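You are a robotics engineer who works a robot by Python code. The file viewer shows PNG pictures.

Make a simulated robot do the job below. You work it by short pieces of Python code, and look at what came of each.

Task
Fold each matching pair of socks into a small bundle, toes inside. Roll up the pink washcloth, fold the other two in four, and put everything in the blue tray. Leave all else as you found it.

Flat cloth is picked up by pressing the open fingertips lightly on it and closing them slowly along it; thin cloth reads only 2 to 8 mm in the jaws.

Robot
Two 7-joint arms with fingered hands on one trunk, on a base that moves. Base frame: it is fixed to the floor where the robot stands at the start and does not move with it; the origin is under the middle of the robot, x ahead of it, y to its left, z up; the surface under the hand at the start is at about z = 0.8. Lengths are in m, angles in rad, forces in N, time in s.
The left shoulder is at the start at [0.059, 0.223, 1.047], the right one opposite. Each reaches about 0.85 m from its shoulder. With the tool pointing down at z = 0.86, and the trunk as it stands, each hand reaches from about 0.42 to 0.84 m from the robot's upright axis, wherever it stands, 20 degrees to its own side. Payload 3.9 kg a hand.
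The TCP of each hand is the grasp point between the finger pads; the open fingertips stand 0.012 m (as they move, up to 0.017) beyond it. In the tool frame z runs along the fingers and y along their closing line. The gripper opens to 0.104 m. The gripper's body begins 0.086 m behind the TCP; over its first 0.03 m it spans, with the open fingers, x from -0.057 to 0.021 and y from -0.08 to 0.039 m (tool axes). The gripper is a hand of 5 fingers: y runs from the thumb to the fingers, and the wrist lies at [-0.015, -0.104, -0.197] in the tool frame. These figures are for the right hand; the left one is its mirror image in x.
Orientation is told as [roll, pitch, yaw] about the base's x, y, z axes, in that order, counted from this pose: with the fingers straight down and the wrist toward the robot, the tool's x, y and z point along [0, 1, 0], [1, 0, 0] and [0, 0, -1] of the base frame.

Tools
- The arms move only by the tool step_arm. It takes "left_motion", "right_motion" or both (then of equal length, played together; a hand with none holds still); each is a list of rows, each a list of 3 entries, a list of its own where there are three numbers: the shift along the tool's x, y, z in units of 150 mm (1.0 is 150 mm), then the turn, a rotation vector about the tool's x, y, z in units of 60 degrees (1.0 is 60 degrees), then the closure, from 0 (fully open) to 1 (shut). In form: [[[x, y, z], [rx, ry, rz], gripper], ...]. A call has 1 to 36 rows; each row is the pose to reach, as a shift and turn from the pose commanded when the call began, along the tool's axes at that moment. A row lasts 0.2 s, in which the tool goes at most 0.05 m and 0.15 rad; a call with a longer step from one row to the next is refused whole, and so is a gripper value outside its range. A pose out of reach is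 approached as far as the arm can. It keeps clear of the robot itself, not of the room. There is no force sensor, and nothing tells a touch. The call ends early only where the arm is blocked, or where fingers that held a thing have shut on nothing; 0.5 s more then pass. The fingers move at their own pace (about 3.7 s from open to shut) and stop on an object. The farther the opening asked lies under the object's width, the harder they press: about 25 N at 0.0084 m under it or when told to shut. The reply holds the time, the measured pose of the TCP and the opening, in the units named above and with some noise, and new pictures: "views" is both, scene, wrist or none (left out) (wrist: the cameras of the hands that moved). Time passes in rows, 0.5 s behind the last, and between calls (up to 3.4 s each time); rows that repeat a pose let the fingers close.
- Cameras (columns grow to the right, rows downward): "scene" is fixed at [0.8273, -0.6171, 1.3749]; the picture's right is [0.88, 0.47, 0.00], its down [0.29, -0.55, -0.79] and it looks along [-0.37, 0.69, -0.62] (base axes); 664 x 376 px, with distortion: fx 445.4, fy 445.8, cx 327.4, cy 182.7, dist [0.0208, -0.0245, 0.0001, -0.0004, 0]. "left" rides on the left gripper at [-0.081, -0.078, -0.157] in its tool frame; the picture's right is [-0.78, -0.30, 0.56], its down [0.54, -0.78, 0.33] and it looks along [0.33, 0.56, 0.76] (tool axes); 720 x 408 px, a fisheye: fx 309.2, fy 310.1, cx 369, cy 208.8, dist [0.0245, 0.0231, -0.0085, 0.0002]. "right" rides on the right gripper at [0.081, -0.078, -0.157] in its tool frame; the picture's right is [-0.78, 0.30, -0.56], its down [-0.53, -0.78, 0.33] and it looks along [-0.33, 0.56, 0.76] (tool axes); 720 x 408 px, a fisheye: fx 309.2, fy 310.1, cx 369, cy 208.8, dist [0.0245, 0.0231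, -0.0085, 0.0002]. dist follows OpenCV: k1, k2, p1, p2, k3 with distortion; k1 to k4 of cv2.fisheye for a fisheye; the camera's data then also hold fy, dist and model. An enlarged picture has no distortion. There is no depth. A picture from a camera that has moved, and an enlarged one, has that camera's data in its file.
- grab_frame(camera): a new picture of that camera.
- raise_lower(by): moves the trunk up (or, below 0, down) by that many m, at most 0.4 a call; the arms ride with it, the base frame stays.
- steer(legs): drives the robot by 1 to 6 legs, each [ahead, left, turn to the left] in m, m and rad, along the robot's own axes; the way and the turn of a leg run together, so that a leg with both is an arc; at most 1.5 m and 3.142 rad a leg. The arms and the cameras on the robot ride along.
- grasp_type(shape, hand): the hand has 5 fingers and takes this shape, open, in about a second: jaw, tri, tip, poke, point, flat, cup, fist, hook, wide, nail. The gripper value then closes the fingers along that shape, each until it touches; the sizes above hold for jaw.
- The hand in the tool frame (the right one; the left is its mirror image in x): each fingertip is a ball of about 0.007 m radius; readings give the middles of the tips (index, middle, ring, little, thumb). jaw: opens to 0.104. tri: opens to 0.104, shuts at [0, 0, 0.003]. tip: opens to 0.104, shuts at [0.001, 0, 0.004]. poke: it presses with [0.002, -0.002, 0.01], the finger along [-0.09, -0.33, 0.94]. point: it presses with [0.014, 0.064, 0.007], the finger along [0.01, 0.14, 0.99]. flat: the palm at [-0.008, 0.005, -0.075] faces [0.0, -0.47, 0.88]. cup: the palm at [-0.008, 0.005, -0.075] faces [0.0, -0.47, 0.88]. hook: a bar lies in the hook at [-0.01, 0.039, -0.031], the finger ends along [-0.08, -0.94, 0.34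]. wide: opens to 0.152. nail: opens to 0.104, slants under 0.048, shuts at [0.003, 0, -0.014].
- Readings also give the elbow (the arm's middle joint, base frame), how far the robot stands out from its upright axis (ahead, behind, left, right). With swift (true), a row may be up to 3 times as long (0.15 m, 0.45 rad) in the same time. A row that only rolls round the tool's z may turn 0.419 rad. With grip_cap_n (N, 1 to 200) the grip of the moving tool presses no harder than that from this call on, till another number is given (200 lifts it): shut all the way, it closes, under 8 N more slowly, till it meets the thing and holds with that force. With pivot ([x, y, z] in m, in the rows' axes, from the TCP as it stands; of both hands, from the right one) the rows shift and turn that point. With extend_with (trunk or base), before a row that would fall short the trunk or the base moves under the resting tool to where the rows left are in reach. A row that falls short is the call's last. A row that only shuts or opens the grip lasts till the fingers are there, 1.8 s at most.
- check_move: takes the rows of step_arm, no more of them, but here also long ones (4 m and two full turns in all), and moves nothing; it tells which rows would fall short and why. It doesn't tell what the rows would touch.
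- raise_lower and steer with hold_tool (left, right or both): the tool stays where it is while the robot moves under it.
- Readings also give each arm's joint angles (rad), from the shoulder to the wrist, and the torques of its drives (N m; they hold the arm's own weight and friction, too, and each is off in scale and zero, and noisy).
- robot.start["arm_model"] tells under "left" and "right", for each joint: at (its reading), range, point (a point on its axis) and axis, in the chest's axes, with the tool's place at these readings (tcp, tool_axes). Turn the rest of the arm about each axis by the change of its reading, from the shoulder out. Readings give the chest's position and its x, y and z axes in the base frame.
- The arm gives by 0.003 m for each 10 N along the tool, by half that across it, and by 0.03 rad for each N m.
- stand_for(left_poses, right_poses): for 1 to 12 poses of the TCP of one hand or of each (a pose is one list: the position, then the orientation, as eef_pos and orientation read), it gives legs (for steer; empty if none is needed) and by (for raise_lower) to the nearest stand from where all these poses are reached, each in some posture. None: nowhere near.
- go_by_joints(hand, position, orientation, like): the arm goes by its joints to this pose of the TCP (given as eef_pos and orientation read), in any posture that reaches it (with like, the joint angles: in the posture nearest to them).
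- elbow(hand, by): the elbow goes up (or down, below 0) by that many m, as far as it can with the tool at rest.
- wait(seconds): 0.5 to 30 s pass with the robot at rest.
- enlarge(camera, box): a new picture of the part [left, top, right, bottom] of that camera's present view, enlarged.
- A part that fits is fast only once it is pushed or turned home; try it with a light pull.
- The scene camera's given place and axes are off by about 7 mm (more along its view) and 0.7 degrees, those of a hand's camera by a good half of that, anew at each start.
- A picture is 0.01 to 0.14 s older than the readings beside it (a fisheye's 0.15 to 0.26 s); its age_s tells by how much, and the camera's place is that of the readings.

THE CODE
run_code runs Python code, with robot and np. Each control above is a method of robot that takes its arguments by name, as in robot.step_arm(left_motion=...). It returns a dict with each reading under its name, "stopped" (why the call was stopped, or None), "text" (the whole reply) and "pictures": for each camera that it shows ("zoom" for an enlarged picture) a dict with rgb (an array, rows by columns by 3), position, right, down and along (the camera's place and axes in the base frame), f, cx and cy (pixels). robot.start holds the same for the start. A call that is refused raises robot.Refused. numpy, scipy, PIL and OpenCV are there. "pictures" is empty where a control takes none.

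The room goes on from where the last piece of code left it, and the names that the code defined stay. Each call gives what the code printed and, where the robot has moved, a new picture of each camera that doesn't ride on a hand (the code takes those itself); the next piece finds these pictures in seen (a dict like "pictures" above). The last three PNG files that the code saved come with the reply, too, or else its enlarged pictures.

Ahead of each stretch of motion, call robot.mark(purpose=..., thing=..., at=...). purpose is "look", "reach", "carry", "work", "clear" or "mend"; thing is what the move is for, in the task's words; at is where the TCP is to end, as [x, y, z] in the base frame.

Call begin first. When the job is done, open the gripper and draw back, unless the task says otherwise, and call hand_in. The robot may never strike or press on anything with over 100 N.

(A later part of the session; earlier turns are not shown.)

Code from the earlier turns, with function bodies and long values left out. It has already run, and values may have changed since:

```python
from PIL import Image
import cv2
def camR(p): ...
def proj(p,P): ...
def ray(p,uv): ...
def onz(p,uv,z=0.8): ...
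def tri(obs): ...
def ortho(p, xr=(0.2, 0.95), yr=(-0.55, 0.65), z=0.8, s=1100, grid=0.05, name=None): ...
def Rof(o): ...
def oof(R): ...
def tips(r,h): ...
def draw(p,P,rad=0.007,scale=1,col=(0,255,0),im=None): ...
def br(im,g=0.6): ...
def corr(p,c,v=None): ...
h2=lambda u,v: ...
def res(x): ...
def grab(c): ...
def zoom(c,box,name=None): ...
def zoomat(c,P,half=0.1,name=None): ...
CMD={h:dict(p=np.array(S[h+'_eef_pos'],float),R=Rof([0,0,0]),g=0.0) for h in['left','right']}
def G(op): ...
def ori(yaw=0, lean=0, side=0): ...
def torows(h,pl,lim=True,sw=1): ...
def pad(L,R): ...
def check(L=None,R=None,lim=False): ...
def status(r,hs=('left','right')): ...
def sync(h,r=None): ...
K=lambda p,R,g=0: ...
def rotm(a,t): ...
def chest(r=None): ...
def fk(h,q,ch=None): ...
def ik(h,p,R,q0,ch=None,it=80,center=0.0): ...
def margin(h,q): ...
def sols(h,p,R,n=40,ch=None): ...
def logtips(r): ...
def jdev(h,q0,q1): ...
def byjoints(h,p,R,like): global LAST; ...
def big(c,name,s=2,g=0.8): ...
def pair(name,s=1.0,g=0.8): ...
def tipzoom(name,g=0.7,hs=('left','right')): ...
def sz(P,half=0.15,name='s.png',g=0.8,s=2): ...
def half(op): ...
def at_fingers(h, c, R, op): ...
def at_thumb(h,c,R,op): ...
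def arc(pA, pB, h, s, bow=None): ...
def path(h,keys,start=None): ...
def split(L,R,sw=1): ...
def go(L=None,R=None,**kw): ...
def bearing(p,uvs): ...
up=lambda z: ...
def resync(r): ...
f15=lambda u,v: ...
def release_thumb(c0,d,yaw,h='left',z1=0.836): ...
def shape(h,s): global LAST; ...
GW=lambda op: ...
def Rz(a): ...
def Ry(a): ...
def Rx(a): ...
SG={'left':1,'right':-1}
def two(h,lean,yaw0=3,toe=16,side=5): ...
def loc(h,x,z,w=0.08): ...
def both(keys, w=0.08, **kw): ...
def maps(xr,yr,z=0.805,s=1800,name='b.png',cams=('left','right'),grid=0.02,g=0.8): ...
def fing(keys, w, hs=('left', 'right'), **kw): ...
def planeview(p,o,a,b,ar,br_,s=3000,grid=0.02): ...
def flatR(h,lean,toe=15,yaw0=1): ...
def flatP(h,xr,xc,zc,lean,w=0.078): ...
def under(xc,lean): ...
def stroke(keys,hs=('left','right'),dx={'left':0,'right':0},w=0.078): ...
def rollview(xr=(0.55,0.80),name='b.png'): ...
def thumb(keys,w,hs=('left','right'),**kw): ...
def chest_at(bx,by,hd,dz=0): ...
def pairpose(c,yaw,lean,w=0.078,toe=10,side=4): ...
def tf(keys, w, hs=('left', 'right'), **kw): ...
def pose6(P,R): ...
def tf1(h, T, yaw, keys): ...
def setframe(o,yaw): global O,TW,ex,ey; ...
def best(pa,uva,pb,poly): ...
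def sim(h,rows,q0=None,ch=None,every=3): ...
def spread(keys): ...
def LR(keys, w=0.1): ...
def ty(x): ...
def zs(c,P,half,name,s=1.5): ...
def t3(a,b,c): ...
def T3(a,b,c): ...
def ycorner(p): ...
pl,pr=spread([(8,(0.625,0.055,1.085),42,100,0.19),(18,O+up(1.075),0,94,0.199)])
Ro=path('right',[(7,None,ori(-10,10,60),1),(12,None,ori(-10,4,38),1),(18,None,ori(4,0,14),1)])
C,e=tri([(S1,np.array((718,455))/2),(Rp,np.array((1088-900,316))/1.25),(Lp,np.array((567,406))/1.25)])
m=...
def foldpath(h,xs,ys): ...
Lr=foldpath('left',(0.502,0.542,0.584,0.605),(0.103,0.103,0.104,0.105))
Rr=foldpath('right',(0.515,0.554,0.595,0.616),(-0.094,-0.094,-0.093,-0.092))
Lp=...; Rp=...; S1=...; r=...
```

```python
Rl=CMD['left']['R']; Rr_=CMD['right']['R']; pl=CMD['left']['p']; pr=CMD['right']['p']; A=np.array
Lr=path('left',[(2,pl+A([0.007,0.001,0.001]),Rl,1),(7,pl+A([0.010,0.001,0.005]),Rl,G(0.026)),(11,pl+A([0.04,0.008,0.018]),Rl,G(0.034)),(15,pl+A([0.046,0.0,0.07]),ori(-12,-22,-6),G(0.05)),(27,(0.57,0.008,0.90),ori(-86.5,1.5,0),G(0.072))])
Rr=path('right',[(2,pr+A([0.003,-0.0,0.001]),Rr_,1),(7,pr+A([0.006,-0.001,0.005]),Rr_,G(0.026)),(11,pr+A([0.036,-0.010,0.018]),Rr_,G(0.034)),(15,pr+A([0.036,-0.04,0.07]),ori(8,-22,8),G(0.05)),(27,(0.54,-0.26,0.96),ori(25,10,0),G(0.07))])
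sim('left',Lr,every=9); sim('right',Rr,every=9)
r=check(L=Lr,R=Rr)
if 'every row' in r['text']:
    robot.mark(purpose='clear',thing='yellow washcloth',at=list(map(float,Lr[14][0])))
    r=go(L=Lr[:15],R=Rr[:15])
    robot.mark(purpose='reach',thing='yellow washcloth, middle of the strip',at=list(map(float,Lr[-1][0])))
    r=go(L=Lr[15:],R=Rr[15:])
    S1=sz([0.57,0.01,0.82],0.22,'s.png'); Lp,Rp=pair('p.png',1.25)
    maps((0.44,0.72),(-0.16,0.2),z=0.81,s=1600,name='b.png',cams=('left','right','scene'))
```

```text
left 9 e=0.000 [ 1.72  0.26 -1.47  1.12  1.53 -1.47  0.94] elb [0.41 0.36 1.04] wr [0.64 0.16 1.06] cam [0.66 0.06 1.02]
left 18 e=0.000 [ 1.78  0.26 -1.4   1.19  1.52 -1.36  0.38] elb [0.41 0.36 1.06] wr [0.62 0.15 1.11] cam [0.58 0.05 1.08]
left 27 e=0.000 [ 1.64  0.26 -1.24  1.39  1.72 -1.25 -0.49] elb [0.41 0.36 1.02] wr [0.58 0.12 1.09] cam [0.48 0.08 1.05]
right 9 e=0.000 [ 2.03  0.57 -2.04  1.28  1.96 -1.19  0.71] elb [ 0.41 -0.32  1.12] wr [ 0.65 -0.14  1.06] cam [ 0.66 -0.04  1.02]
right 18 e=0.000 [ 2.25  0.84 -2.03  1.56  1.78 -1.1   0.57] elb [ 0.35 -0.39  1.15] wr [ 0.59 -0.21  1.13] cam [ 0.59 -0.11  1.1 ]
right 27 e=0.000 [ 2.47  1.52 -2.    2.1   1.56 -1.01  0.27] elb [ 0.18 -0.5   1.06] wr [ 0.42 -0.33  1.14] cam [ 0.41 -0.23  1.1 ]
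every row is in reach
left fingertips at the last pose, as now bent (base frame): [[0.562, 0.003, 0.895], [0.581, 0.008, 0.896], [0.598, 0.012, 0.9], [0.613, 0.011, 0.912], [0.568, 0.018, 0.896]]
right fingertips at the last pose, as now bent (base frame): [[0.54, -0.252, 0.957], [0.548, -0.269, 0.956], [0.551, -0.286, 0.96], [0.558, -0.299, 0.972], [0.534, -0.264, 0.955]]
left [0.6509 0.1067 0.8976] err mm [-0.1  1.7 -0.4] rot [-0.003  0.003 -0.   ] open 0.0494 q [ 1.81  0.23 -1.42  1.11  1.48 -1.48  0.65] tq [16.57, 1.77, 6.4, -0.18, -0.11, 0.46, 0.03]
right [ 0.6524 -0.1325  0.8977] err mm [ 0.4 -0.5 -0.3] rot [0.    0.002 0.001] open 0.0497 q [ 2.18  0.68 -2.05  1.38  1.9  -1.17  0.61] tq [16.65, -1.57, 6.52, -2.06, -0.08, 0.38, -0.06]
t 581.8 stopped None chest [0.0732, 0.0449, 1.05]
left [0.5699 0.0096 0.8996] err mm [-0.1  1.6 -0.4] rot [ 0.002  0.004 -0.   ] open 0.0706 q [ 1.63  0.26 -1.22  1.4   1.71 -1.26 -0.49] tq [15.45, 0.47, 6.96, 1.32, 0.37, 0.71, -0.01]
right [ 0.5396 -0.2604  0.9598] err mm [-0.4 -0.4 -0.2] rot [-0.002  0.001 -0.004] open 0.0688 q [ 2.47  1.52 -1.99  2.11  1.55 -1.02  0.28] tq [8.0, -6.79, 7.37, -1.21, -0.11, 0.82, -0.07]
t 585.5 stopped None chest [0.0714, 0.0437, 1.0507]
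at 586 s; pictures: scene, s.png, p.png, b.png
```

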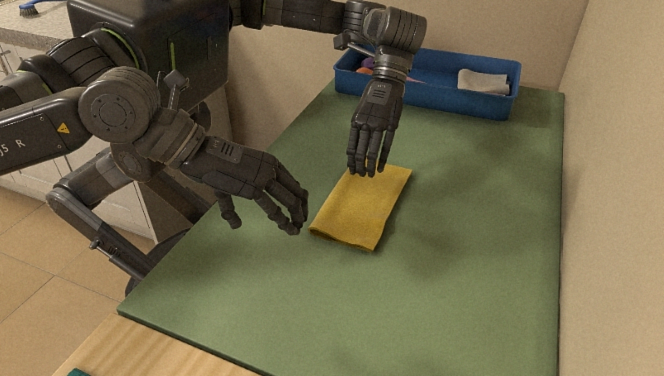

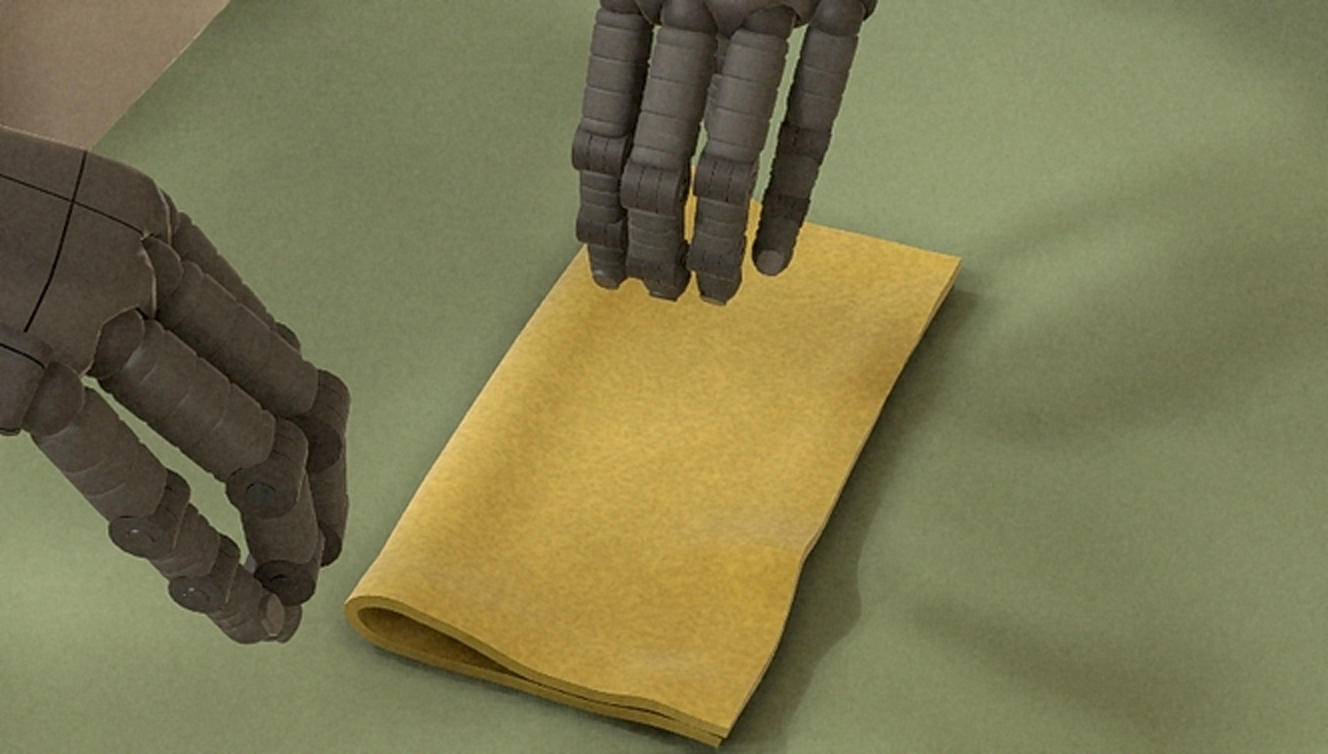

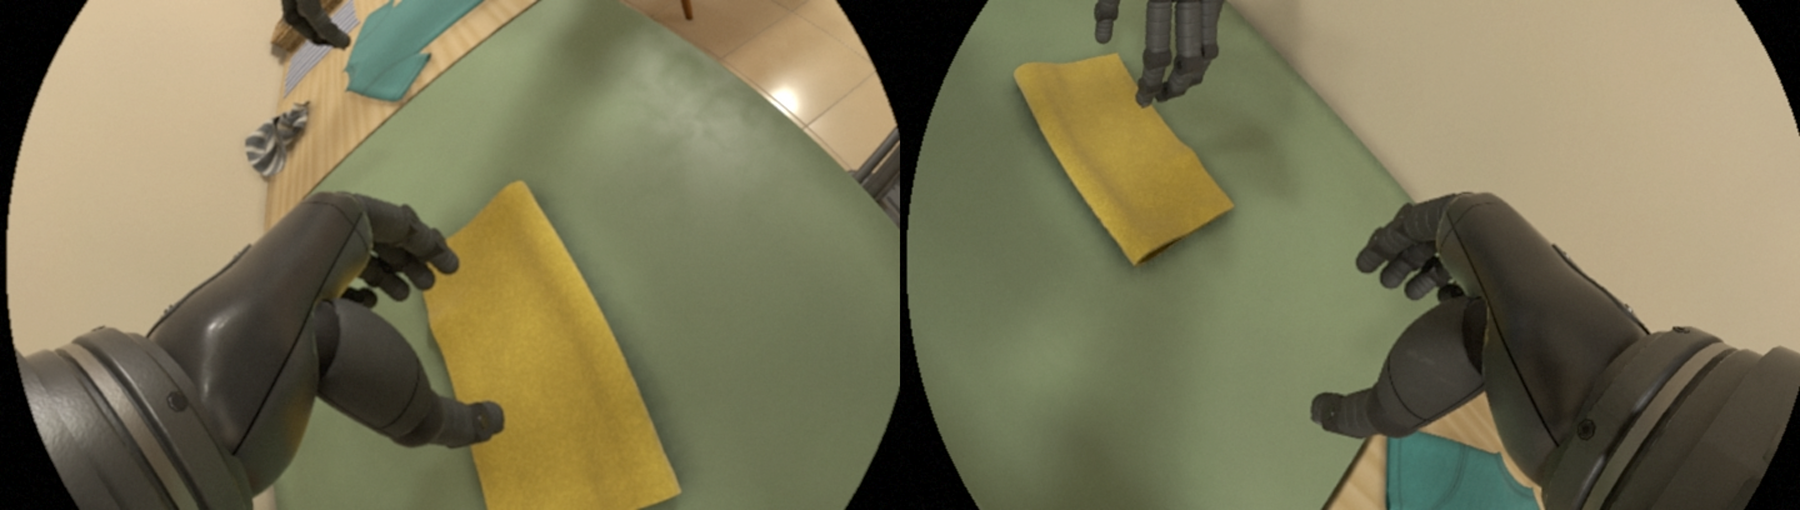

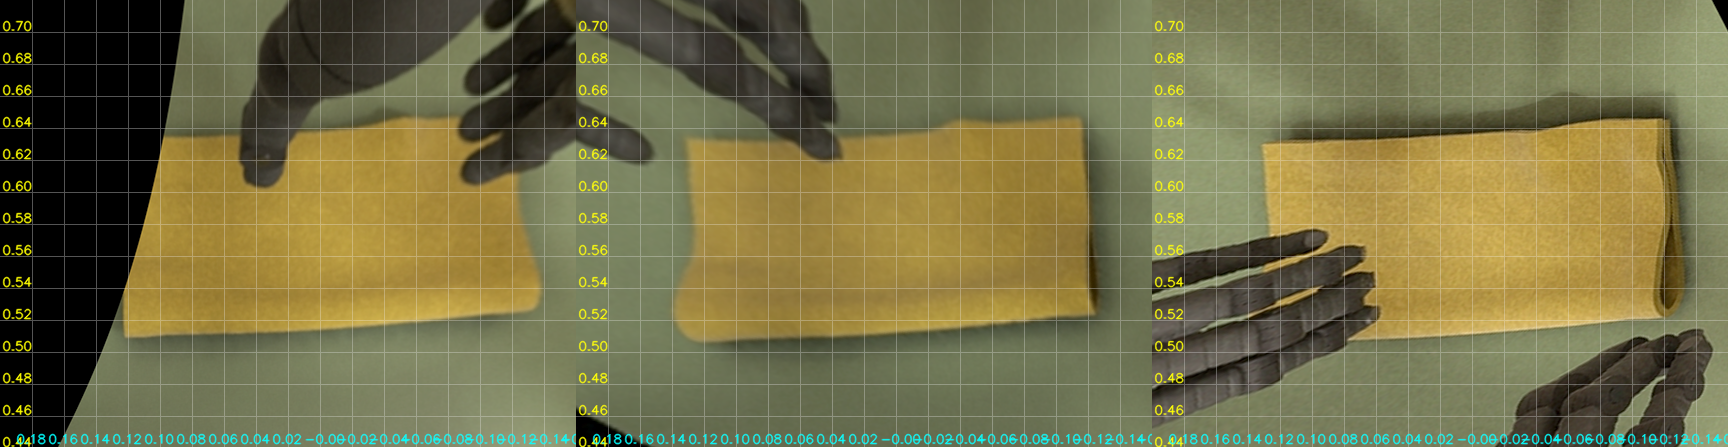

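```python
RL=ori(-86.5,1.5,0); P=np.array([0.5755,0.0035,0.8168])
Lr=path('left',[(5,P+up(0.012),RL,G(0.072)),(8,P,RL,G(0.072))])
Lr+=[K(P,RL,G(o)) for o in np.linspace(0.068,0.016,14)]+[K(P,RL,1)]
robot.mark(purpose='reach',thing='yellow washcloth, middle of the strip',at=list(map(float,P)))
r=go(L=Lr,grip_cap_n=12)
print(tips(r,'left').round(4))
S1=sz([0.575,0.0,0.83],0.17,'s.png'); Lp,Rp=pair('p.png',1.25)
```

```text
left [0.5751 0.005  0.8173] err mm [-0.4  1.5  0.5] rot [-0.     0.003  0.002] open 0.0195 q [ 1.5   0.26 -1.3   1.37  1.64 -1.14 -0.57] tq [14.57, 0.7, 6.39, 1.39, 0.14, 0.44, -0.02]
t 592.1 stopped None chest [0.0709, 0.0436, 1.0512]
[[ 0.5713 -0.0098  0.8143]
 [ 0.5866 -0.0093  0.8143]
 [ 0.6032 -0.0056  0.8178]
 [ 0.6195 -0.0068  0.8297]
 [ 0.5739  0.0141  0.8166]]
at 592 s; pictures: scene, s.png, p.png
```

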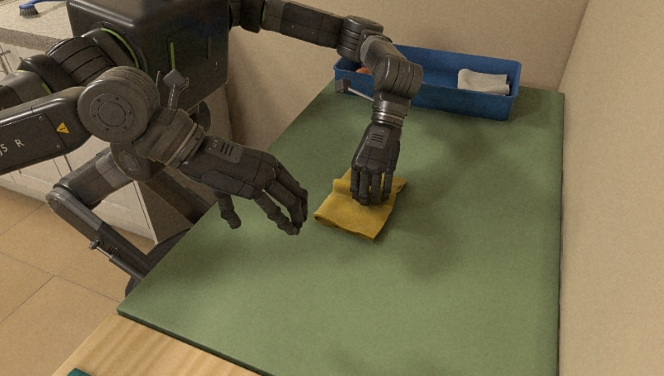

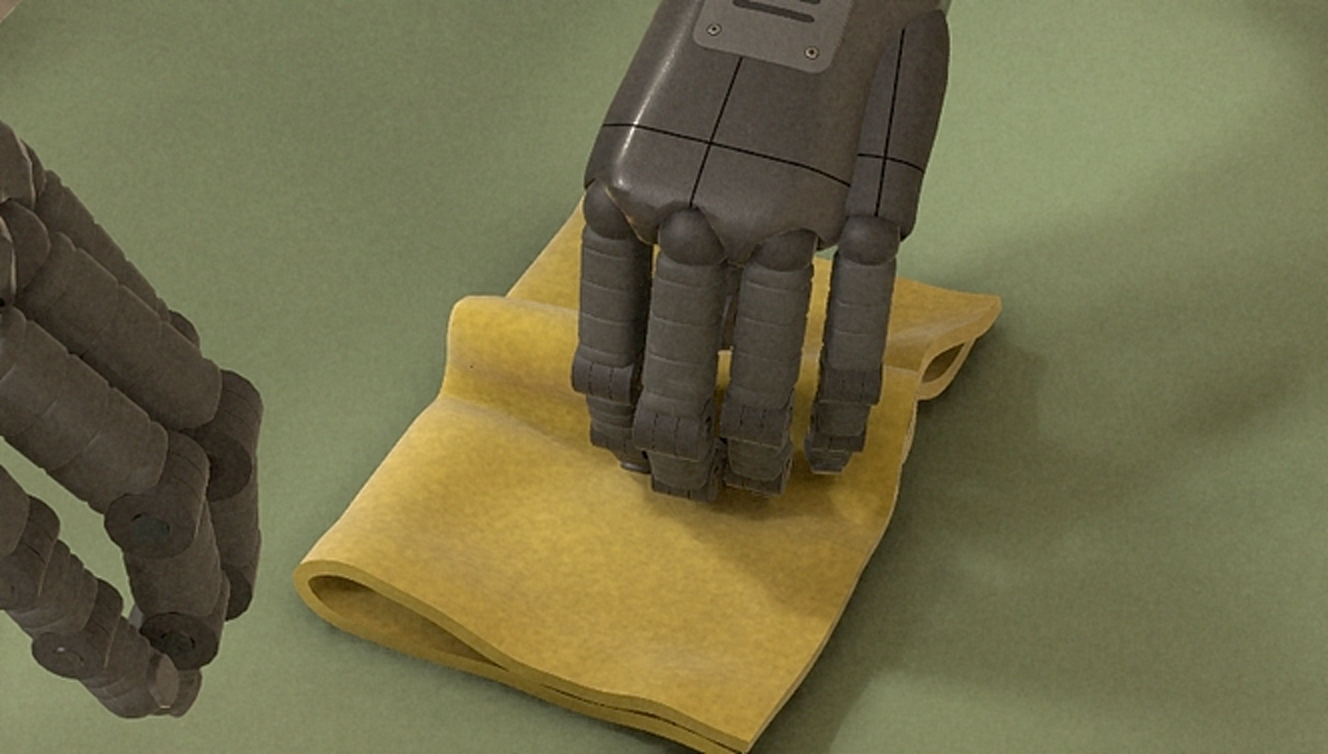

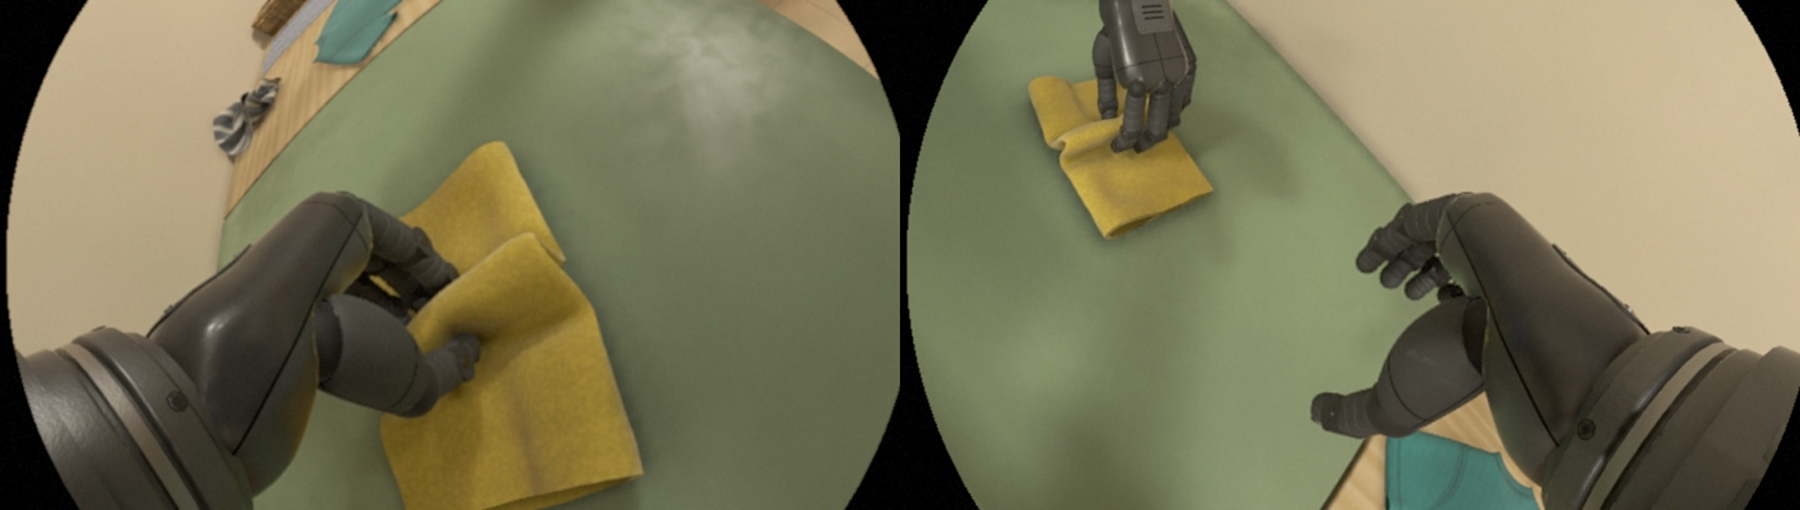

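```python
Lr=path('left',[(3,P+up(0.022),RL,1),(10,P+np.array([0.005,0.02,0.15]),ori(-78,2,0),1),(17,(0.60,0.21,1.015),ori(-50,8,0),1),(25,(0.635,0.45,1.015),ori(-12,16,2),1),(30,(0.655,ty(0.655),0.985),ori(4.6,20,3),1)])
sim('left',Lr,every=6)
r=check(L=Lr)
if 'every row' in r['text']:
    robot.mark(purpose='carry',thing='yellow washcloth',at=list(map(float,Lr[-1][0])))
    r=go(L=Lr)
    S1=sz([0.57,0.55,0.90],0.26,'s.png'); Lp=big('left','l.png',2)
    Rp=zs('right',[0.57,0.55,0.90],0.22,'r.png')
```

```text
left 6 e=0.000 [ 1.62  0.26 -1.25  1.39  1.68 -1.21 -0.44] elb [0.41 0.36 1.01] wr [0.58 0.12 1.09] cam [0.49 0.08 1.05]
left 12 e=0.000 [ 1.77  0.39 -1.18  1.48  1.69 -1.27 -0.19] elb [0.4  0.4  1.06] wr [0.56 0.17 1.18] cam [0.48 0.11 1.14]
left 18 e=0.000 [ 1.75  0.83 -1.11  1.65  1.63 -1.24 -0.03] elb [0.31 0.52 1.06] wr [0.52 0.34 1.19] cam [0.47 0.25 1.16]
left 24 e=0.000 [ 1.71  1.13 -1.1   1.62  1.43 -1.12  0.12] elb [0.23 0.57 1.05] wr [0.49 0.47 1.18] cam [0.5  0.37 1.14]
left 30 e=0.000 [ 1.63  1.22 -1.13  1.44  1.21 -0.94  0.25] elb [0.2  0.58 1.04] wr [0.49 0.56 1.14] cam [0.54 0.47 1.1 ]
every row is in reach
left fingertips at the last pose, as now bent (base frame): [[0.67, 0.568, 0.985], [0.67, 0.584, 0.986], [0.664, 0.599, 0.989], [0.661, 0.614, 1.001], [0.647, 0.57, 0.98]]
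left [0.6555 0.5719 0.9831] err mm [ 0.5  2.4 -1.9] rot [-0.001  0.003  0.002] open 0.0088 q [ 1.64  1.22 -1.13  1.44  1.21 -0.94  0.25] tq [10.84, 1.71, 7.44, 0.98, -0.29, 0.95, 0.11]
t 599.3 stopped None chest [0.0704, 0.0458, 1.0513]
Traceback (most recent call last):
  File "code201", line 8, in <module>
    Rp=zs('right',[0.57,0.55,0.90],0.22,'r.png')
  File "code182", line 3, in zs
    z=zoomat(c,P,half); Image.fromarray(cv2.resize(br(z['rgb'],0.8),None,fx=s,fy=s,interpolation=cv2.INTER_CUBIC)).save(name); return z
  File "code5", line 38, in zoomat
    return zoom(c,[max(0,uv[0]-r),max(0,uv[1]-ry),min(W,uv[0]+r),min(H,uv[1]+ry)],name)
  File "code5", line 32, in zoom
    p=corr(robot.enlarge(camera=c,box=[int(b) for b in box])['pictures']['zoom'],c)
           ~~~~~~~~~~~~~^^^^^^^^^^^^^^^^^^^^^^^^^^^^^^^^^^^^
Refused: -22 is not a number from 0 to 408
at 600 s; pictures: scene, s.png, l.png
```

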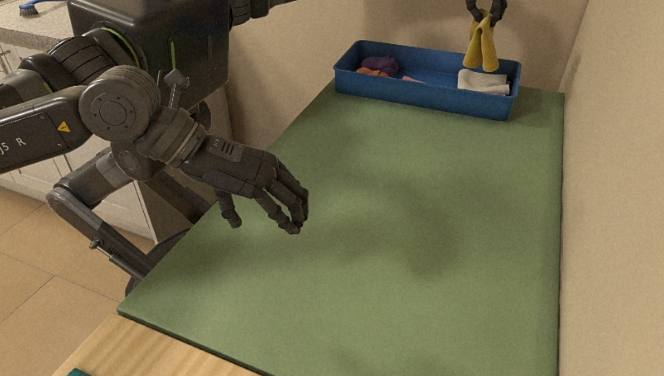

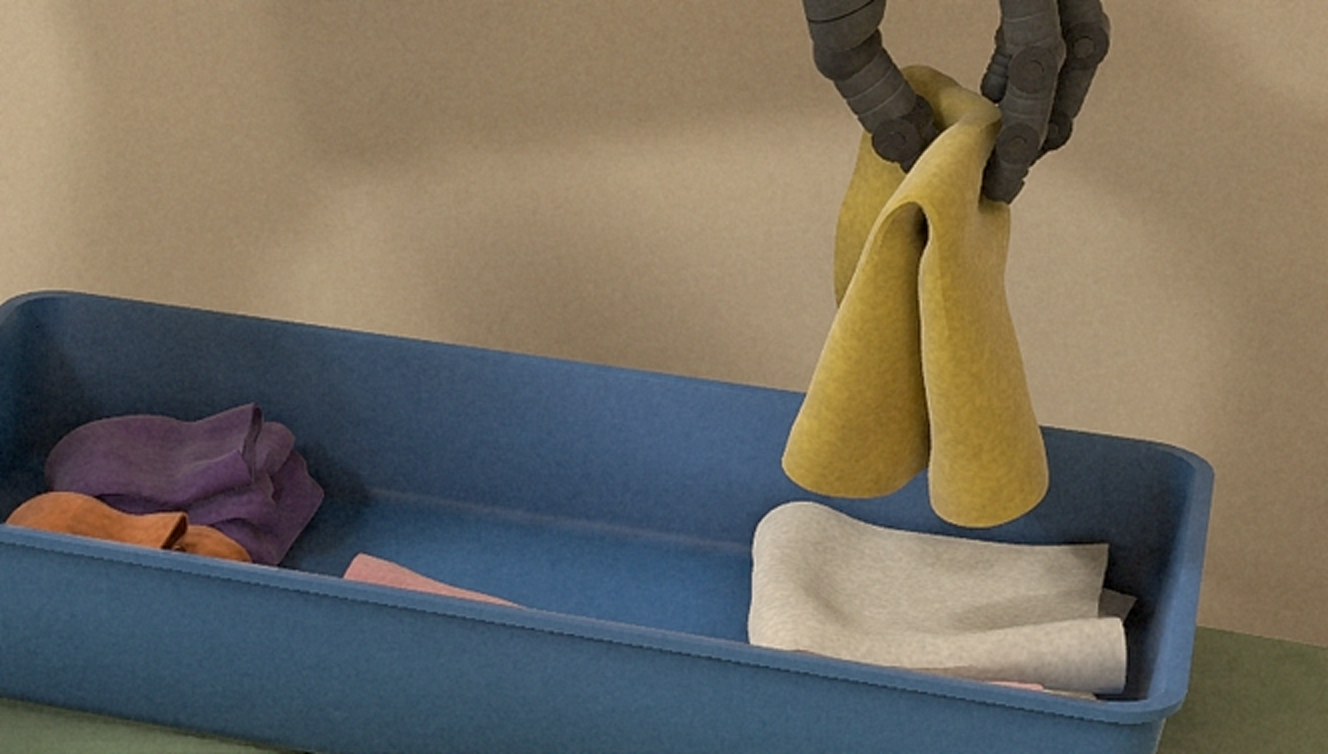

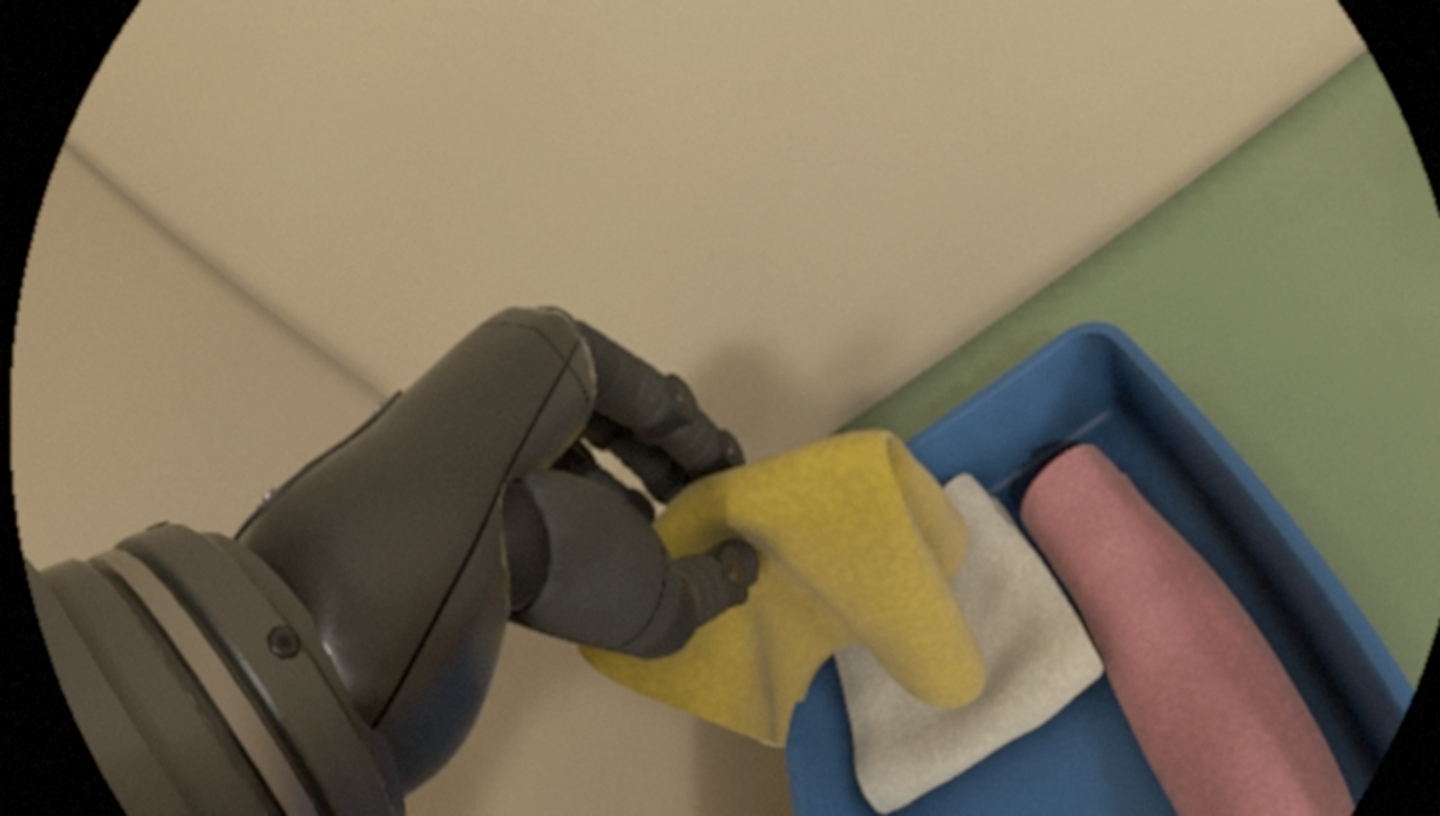

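```python
for uv in [(780,745),(950,708),(580,650)]:
    print(uv,[onz(Lp,np.array([uv])/2,z)[0].round(3).tolist() for z in (0.89,0.90,0.99)])
print(tri([(S1,np.array((838,305))/2),(Lp,np.array((780,745))/2)]),tri([(S1,np.array((790,475))/2),(Lp,np.array((950,708))/2)]))
print('rim',onz(Lp,np.array([(790,750),(797,810),(812,750)])/2,0.87).round(3))
print('socks',onz(S1,np.array([(325,497),(283,565)])/2,0.815).round(3),'pink',onz(S1,np.array([(358,553)])/2,0.85).round(3))
ks=[(3,0.655,0.953,24),(6,0.638,0.928,27),(9,0.607,0.903,29),(13,0.568,0.874,30),(17,0.532,0.847,30),(21,0.505,0.832,30)]
Lr=path('left',[(t,(x,ty(x)-0.003,z),ori(4.6,l,3),1) for t,x,z,l in ks])
sim('left',Lr,every=3); r=check(L=Lr)
```

```text
(780, 745) [[0.624, 0.629, 0.89], [0.62, 0.621, 0.9], [0.585, 0.553, 0.99]]
(950, 708) [[0.618, 0.551, 0.89], [0.614, 0.548, 0.9], [0.581, 0.513, 0.99]]
(580, 650) [[0.72, 0.788, 0.89], [0.712, 0.773, 0.9], [0.635, 0.636, 0.99]]
(array([0.61410373, 0.60920243, 0.91576121]), [np.float64(0.00011241032165934411), np.float64(0.00011241032165934786)]) (array([0.62082421, 0.55635647, 0.87286231]), [np.float64(0.003302268161133107), np.float64(0.0033022681611331317)])
rim [[0.629 0.638 0.87 ]
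 [0.6   0.636 0.87 ]
 [0.626 0.626 0.87 ]]
socks [[0.434 0.582 0.815]
 [0.442 0.516 0.815]] pink [[0.486 0.466 0.85 ]]
left 3 e=0.000 [ 1.54  1.27 -1.15  1.53  1.13 -0.77  0.36] elb [0.18 0.59 1.03] wr [0.48 0.56 1.09] cam [0.53 0.47 1.06]
left 6 e=0.000 [ 1.44  1.36 -1.18  1.63  1.02 -0.64  0.5 ] elb [0.16 0.59 1.03] wr [0.46 0.56 1.06] cam [0.51 0.47 1.03]
left 9 e=0.000 [ 1.35  1.47 -1.2   1.76  0.86 -0.52  0.69] elb [0.12 0.6  1.03] wr [0.42 0.55 1.03] cam [0.47 0.46 1.  ]
left 12 e=0.000 [ 1.27  1.56 -1.24  1.86  0.67 -0.44  0.9 ] elb [0.09 0.6  1.04] wr [0.39 0.55 1.  ] cam [0.44 0.46 0.97]
left 15 e=0.000 [ 1.23  1.64 -1.3   1.94  0.43 -0.39  1.15] elb [0.07 0.6  1.05] wr [0.36 0.55 0.98] cam [0.41 0.46 0.95]
left 18 e=0.000 [ 1.24  1.7  -1.4   2.    0.2  -0.36  1.37] elb [0.05 0.6  1.06] wr [0.33 0.55 0.96] cam [0.39 0.46 0.94]
left 21 e=0.000 [ 1.28  1.74 -1.49  2.04  0.05 -0.35  1.51] elb [0.04 0.59 1.06] wr [0.32 0.54 0.95] cam [0.37 0.45 0.93]
every row is in reach
left fingertips at the last pose, as now bent (base frame): [[0.518, 0.551, 0.833], [0.517, 0.568, 0.834], [0.509, 0.584, 0.835], [0.503, 0.597, 0.847], [0.499, 0.559, 0.825]]
at 600 s; pictures: scene
```

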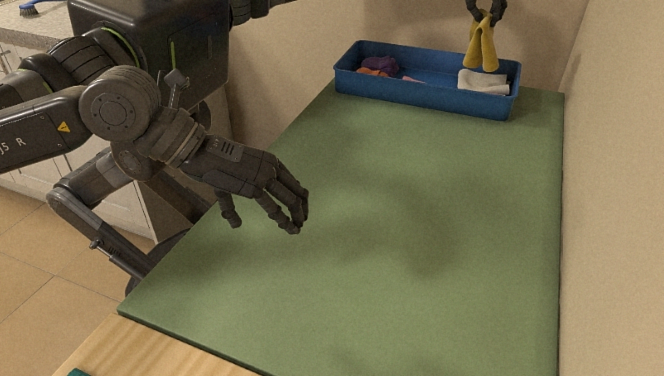

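```python
ks=[(3,0.668,0.956,27),(6,0.653,0.931,29),(10,0.615,0.906,30),(14,0.572,0.879,30),(18,0.532,0.849,30),(22,0.502,0.832,30)]
Lr=path('left',[(t,(x,ty(x)-0.005,z),ori(4.6,l,3),1) for t,x,z,l in ks])
robot.mark(purpose='carry',thing='yellow washcloth: lay it in the tray',at=list(map(float,Lr[-1][0])))
r=go(L=Lr)
S1=sz([0.56,0.55,0.85],0.24,'s.png'); Lp=big('left','l.png',2)
```

```text
left [0.5019 0.5538 0.8301] err mm [-0.1  1.6 -1.9] rot [-0.002  0.008  0.001] open 0.0085 q [ 1.24  1.75 -1.46  2.05  0.05 -0.35  1.52] tq [3.37, 6.77, 6.77, -0.07, -0.42, 0.02, 0.1]
t 605.2 stopped None chest [0.0693, 0.0457, 1.0513]
at 605 s; pictures: scene, s.png, l.png
```

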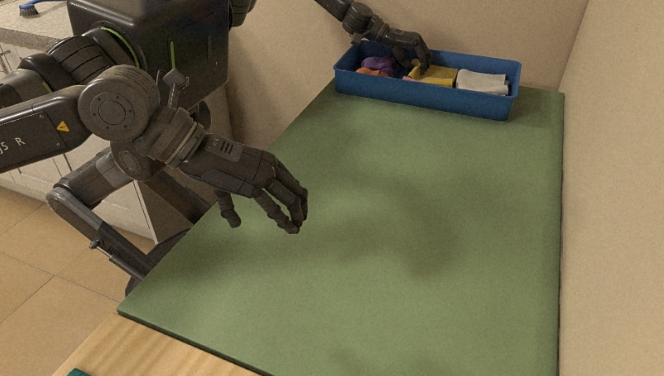

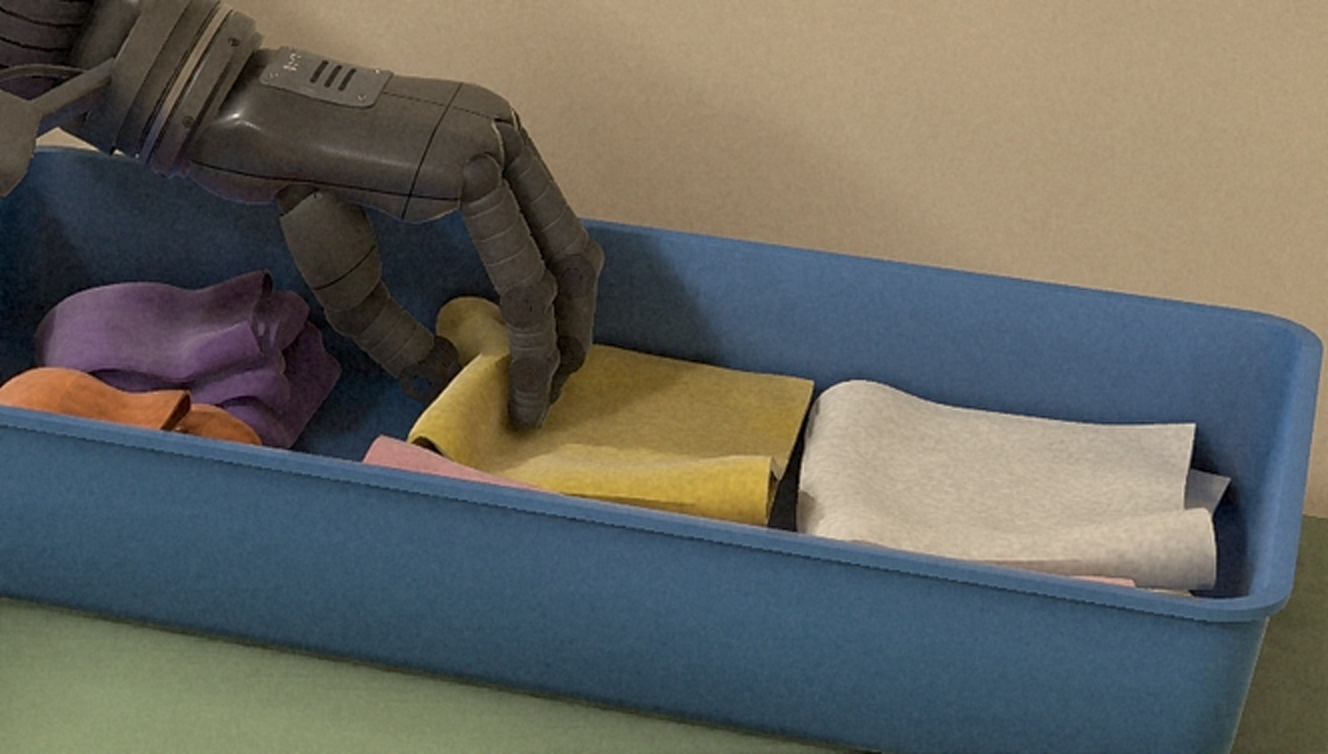

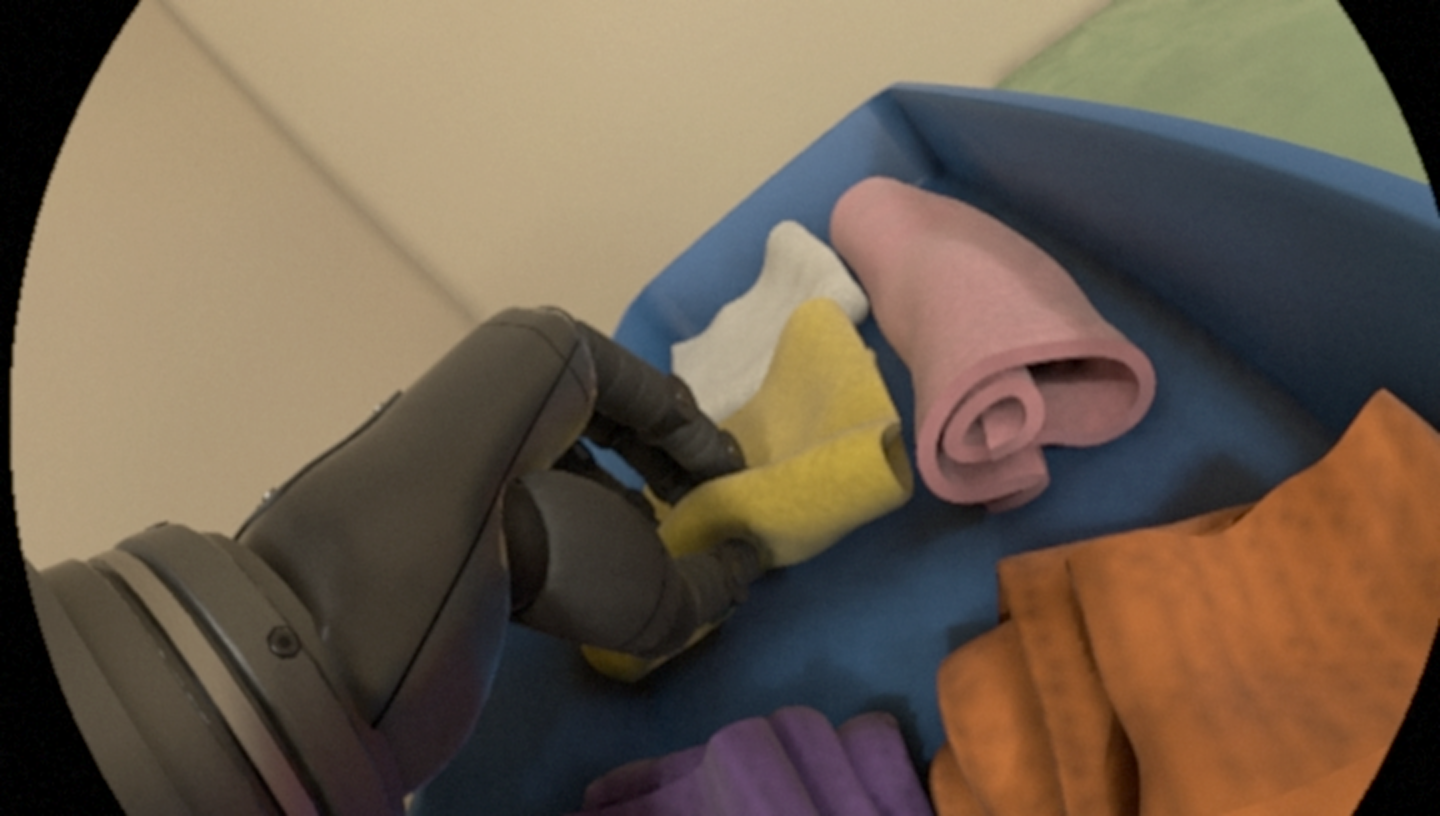

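```python
ks=[(2,0.496,0.832,30,1),(7,0.495,0.835,30,G(0.036)),(11,0.468,0.847,30,G(0.04)),(14,0.462,0.885,28,G(0.044)),(20,0.50,0.975,18,G(0.06))]
Lr=path('left',[(t,(x,ty(x)-0.005,z),ori(4.6,l,3),g) for t,x,z,l,g in ks])
sim('left',Lr,every=4)
r=check(L=Lr)
if 'every row' in r['text']:
    robot.mark(purpose='clear',thing='yellow washcloth',at=list(map(float,Lr[-1][0])))
    r=go(L=Lr)
    S1=sz([0.55,0.55,0.84],0.25,'s.png'); Lp=big('left','l.png',2)
    maps((0.36,0.82),(0.38,0.70),z=0.825,s=1800,name='b.png',cams=('left',))
```

```text
left 4 e=0.000 [ 1.26  1.77 -1.48  2.07  0.01 -0.35  1.55] elb [0.03 0.59 1.07] wr [0.31 0.54 0.95] cam [0.36 0.45 0.93]
left 8 e=0.000 [ 1.25  1.79 -1.47  2.08  0.02 -0.35  1.54] elb [0.03 0.59 1.07] wr [0.3  0.54 0.96] cam [0.35 0.45 0.93]
left 12 e=0.000 [ 1.2   1.89 -1.4   2.16  0.1  -0.33  1.5 ] elb [-0.    0.58  1.09] wr [0.28 0.54 0.98] cam [0.33 0.45 0.95]
left 16 e=0.000 [ 0.72  2.04 -0.83  2.15  0.64 -0.28  1.23] elb [0.01 0.57 1.17] wr [0.29 0.54 1.05] cam [0.34 0.45 1.02]
left 20 e=0.000 [ 0.18  2.47 -0.5   1.99  1.08  0.04  1.23] elb [0.09 0.48 1.29] wr [0.34 0.54 1.13] cam [0.39 0.45 1.1 ]
every row is in reach
left fingertips at the last pose, as now bent (base frame): [[0.514, 0.548, 0.973], [0.513, 0.566, 0.975], [0.505, 0.582, 0.976], [0.502, 0.596, 0.99], [0.493, 0.556, 0.971]]
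left [0.5017 0.554  0.9739] err mm [ 1.7  2.  -1.1] rot [-0.001  0.002 -0.001] open 0.0605 q [ 0.18  2.48 -0.52  1.98  1.13  0.07  1.18] tq [5.18, 11.27, 3.79, -4.38, -0.05, 0.28, -0.01]
t 610.7 stopped None chest [0.0697, 0.0456, 1.0508]
at 611 s; pictures: scene, s.png, l.png, b.png
```

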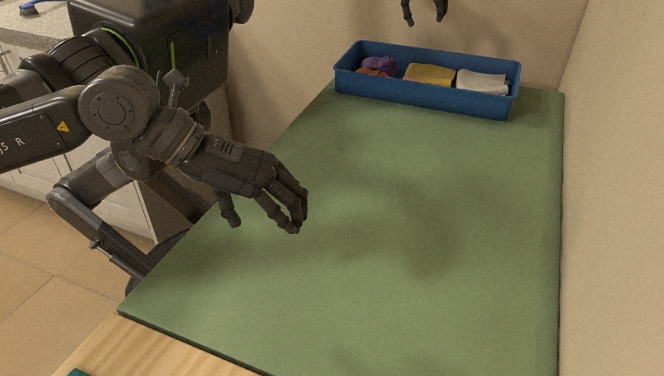

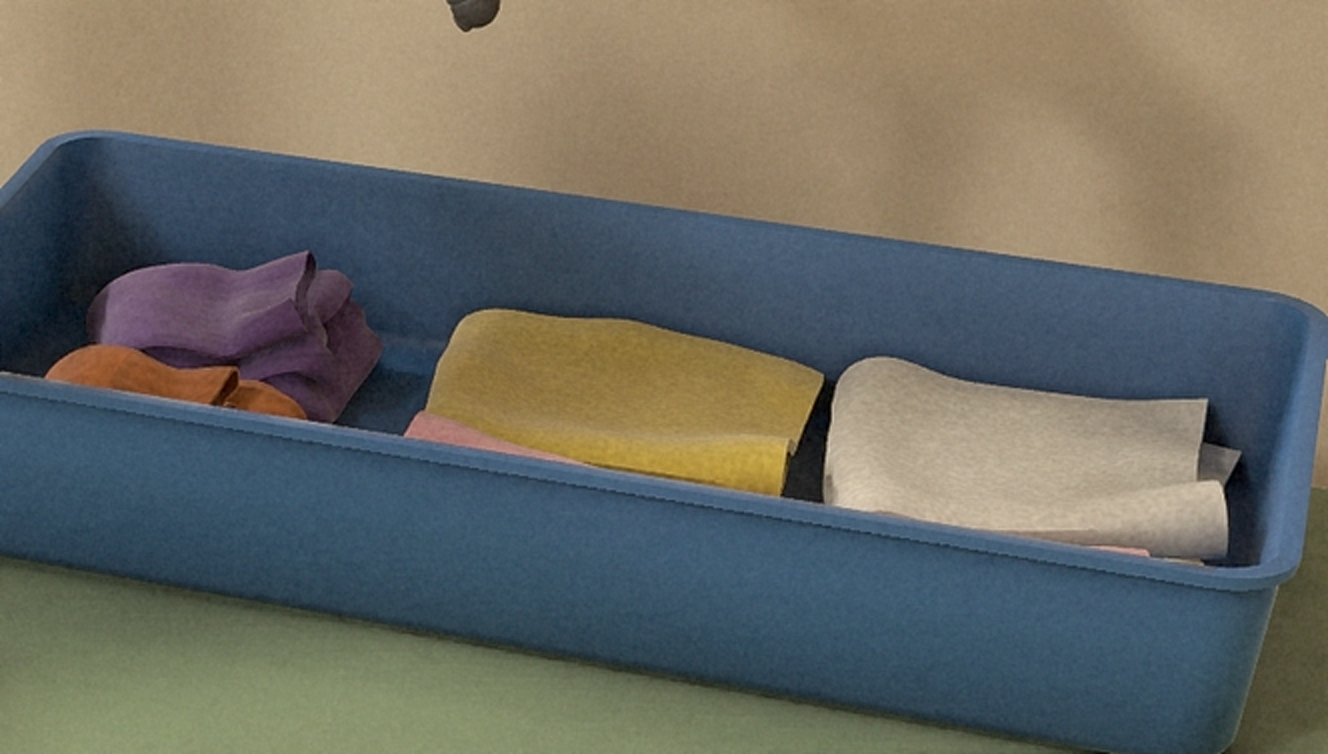

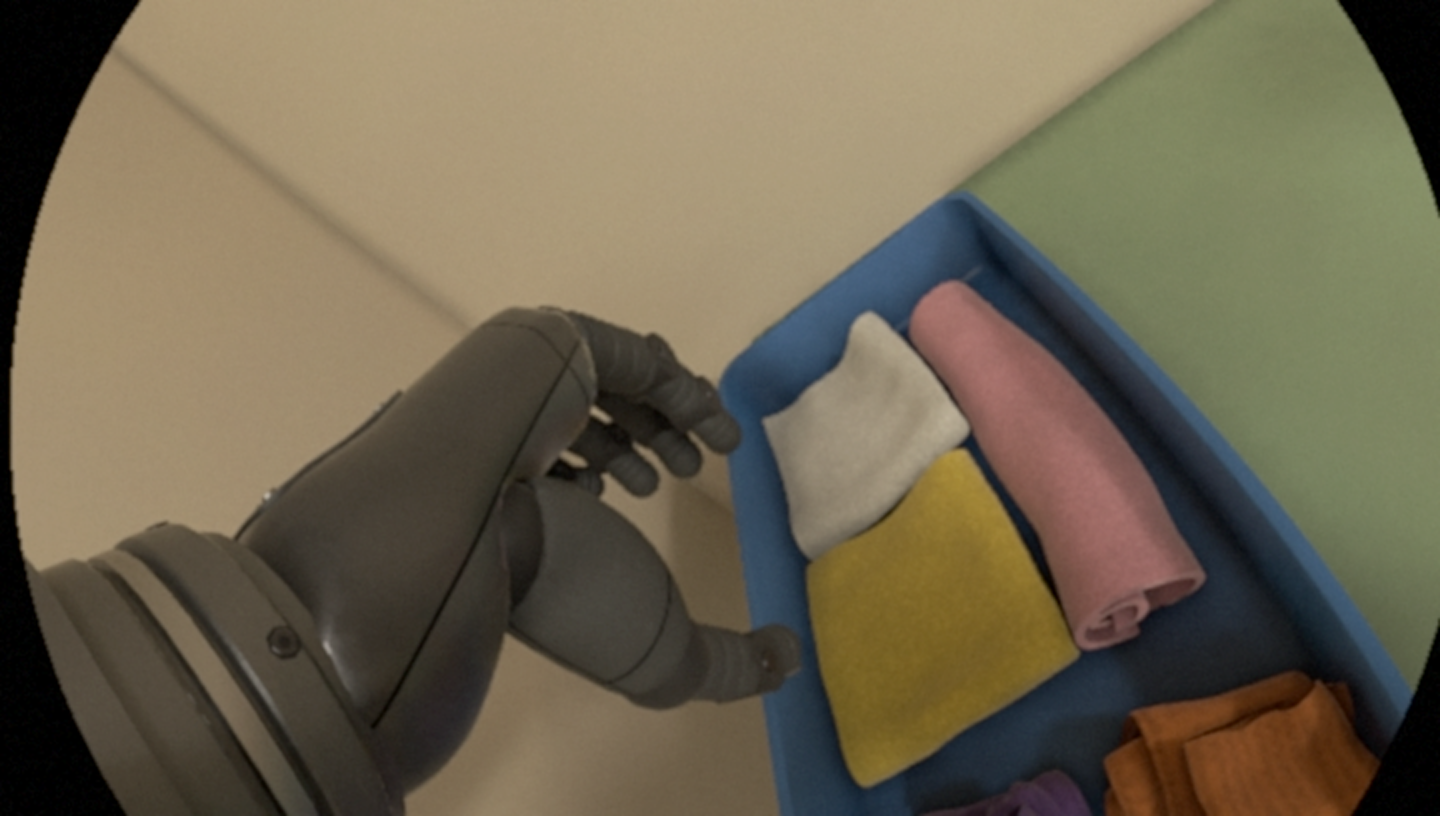

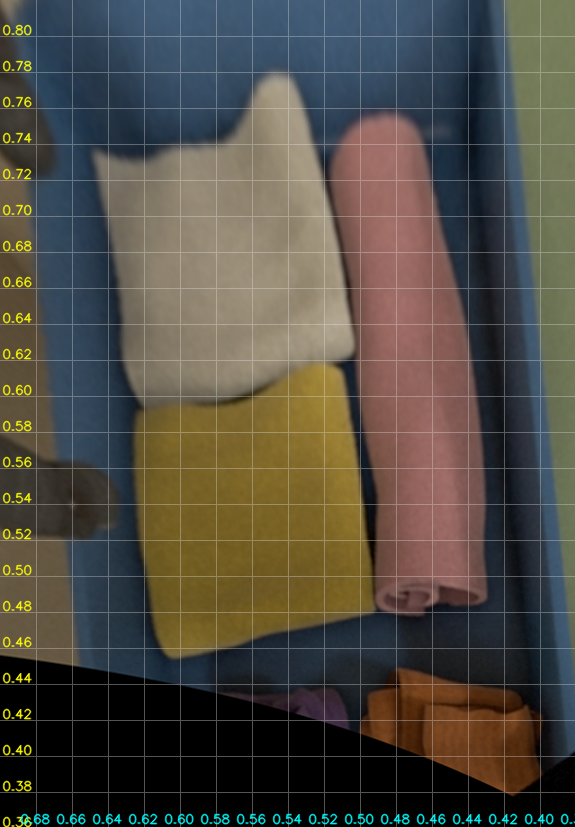

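```python
z1=zoom('left',[370,130,720,408]); Image.fromarray(cv2.resize(br(z1['rgb'],0.7),None,fx=1.7,fy=1.7,interpolation=cv2.INTER_CUBIC)).save('l.png')
z2=zoom('scene',[398,50,518,118]); Image.fromarray(cv2.resize(br(z2['rgb'],0.7),None,fx=2,fy=2,interpolation=cv2.INTER_CUBIC)).save('s.png')
Rp=big('right','r.png',2)
```

```text
at 611 s; pictures: l.png, s.png, r.png
```

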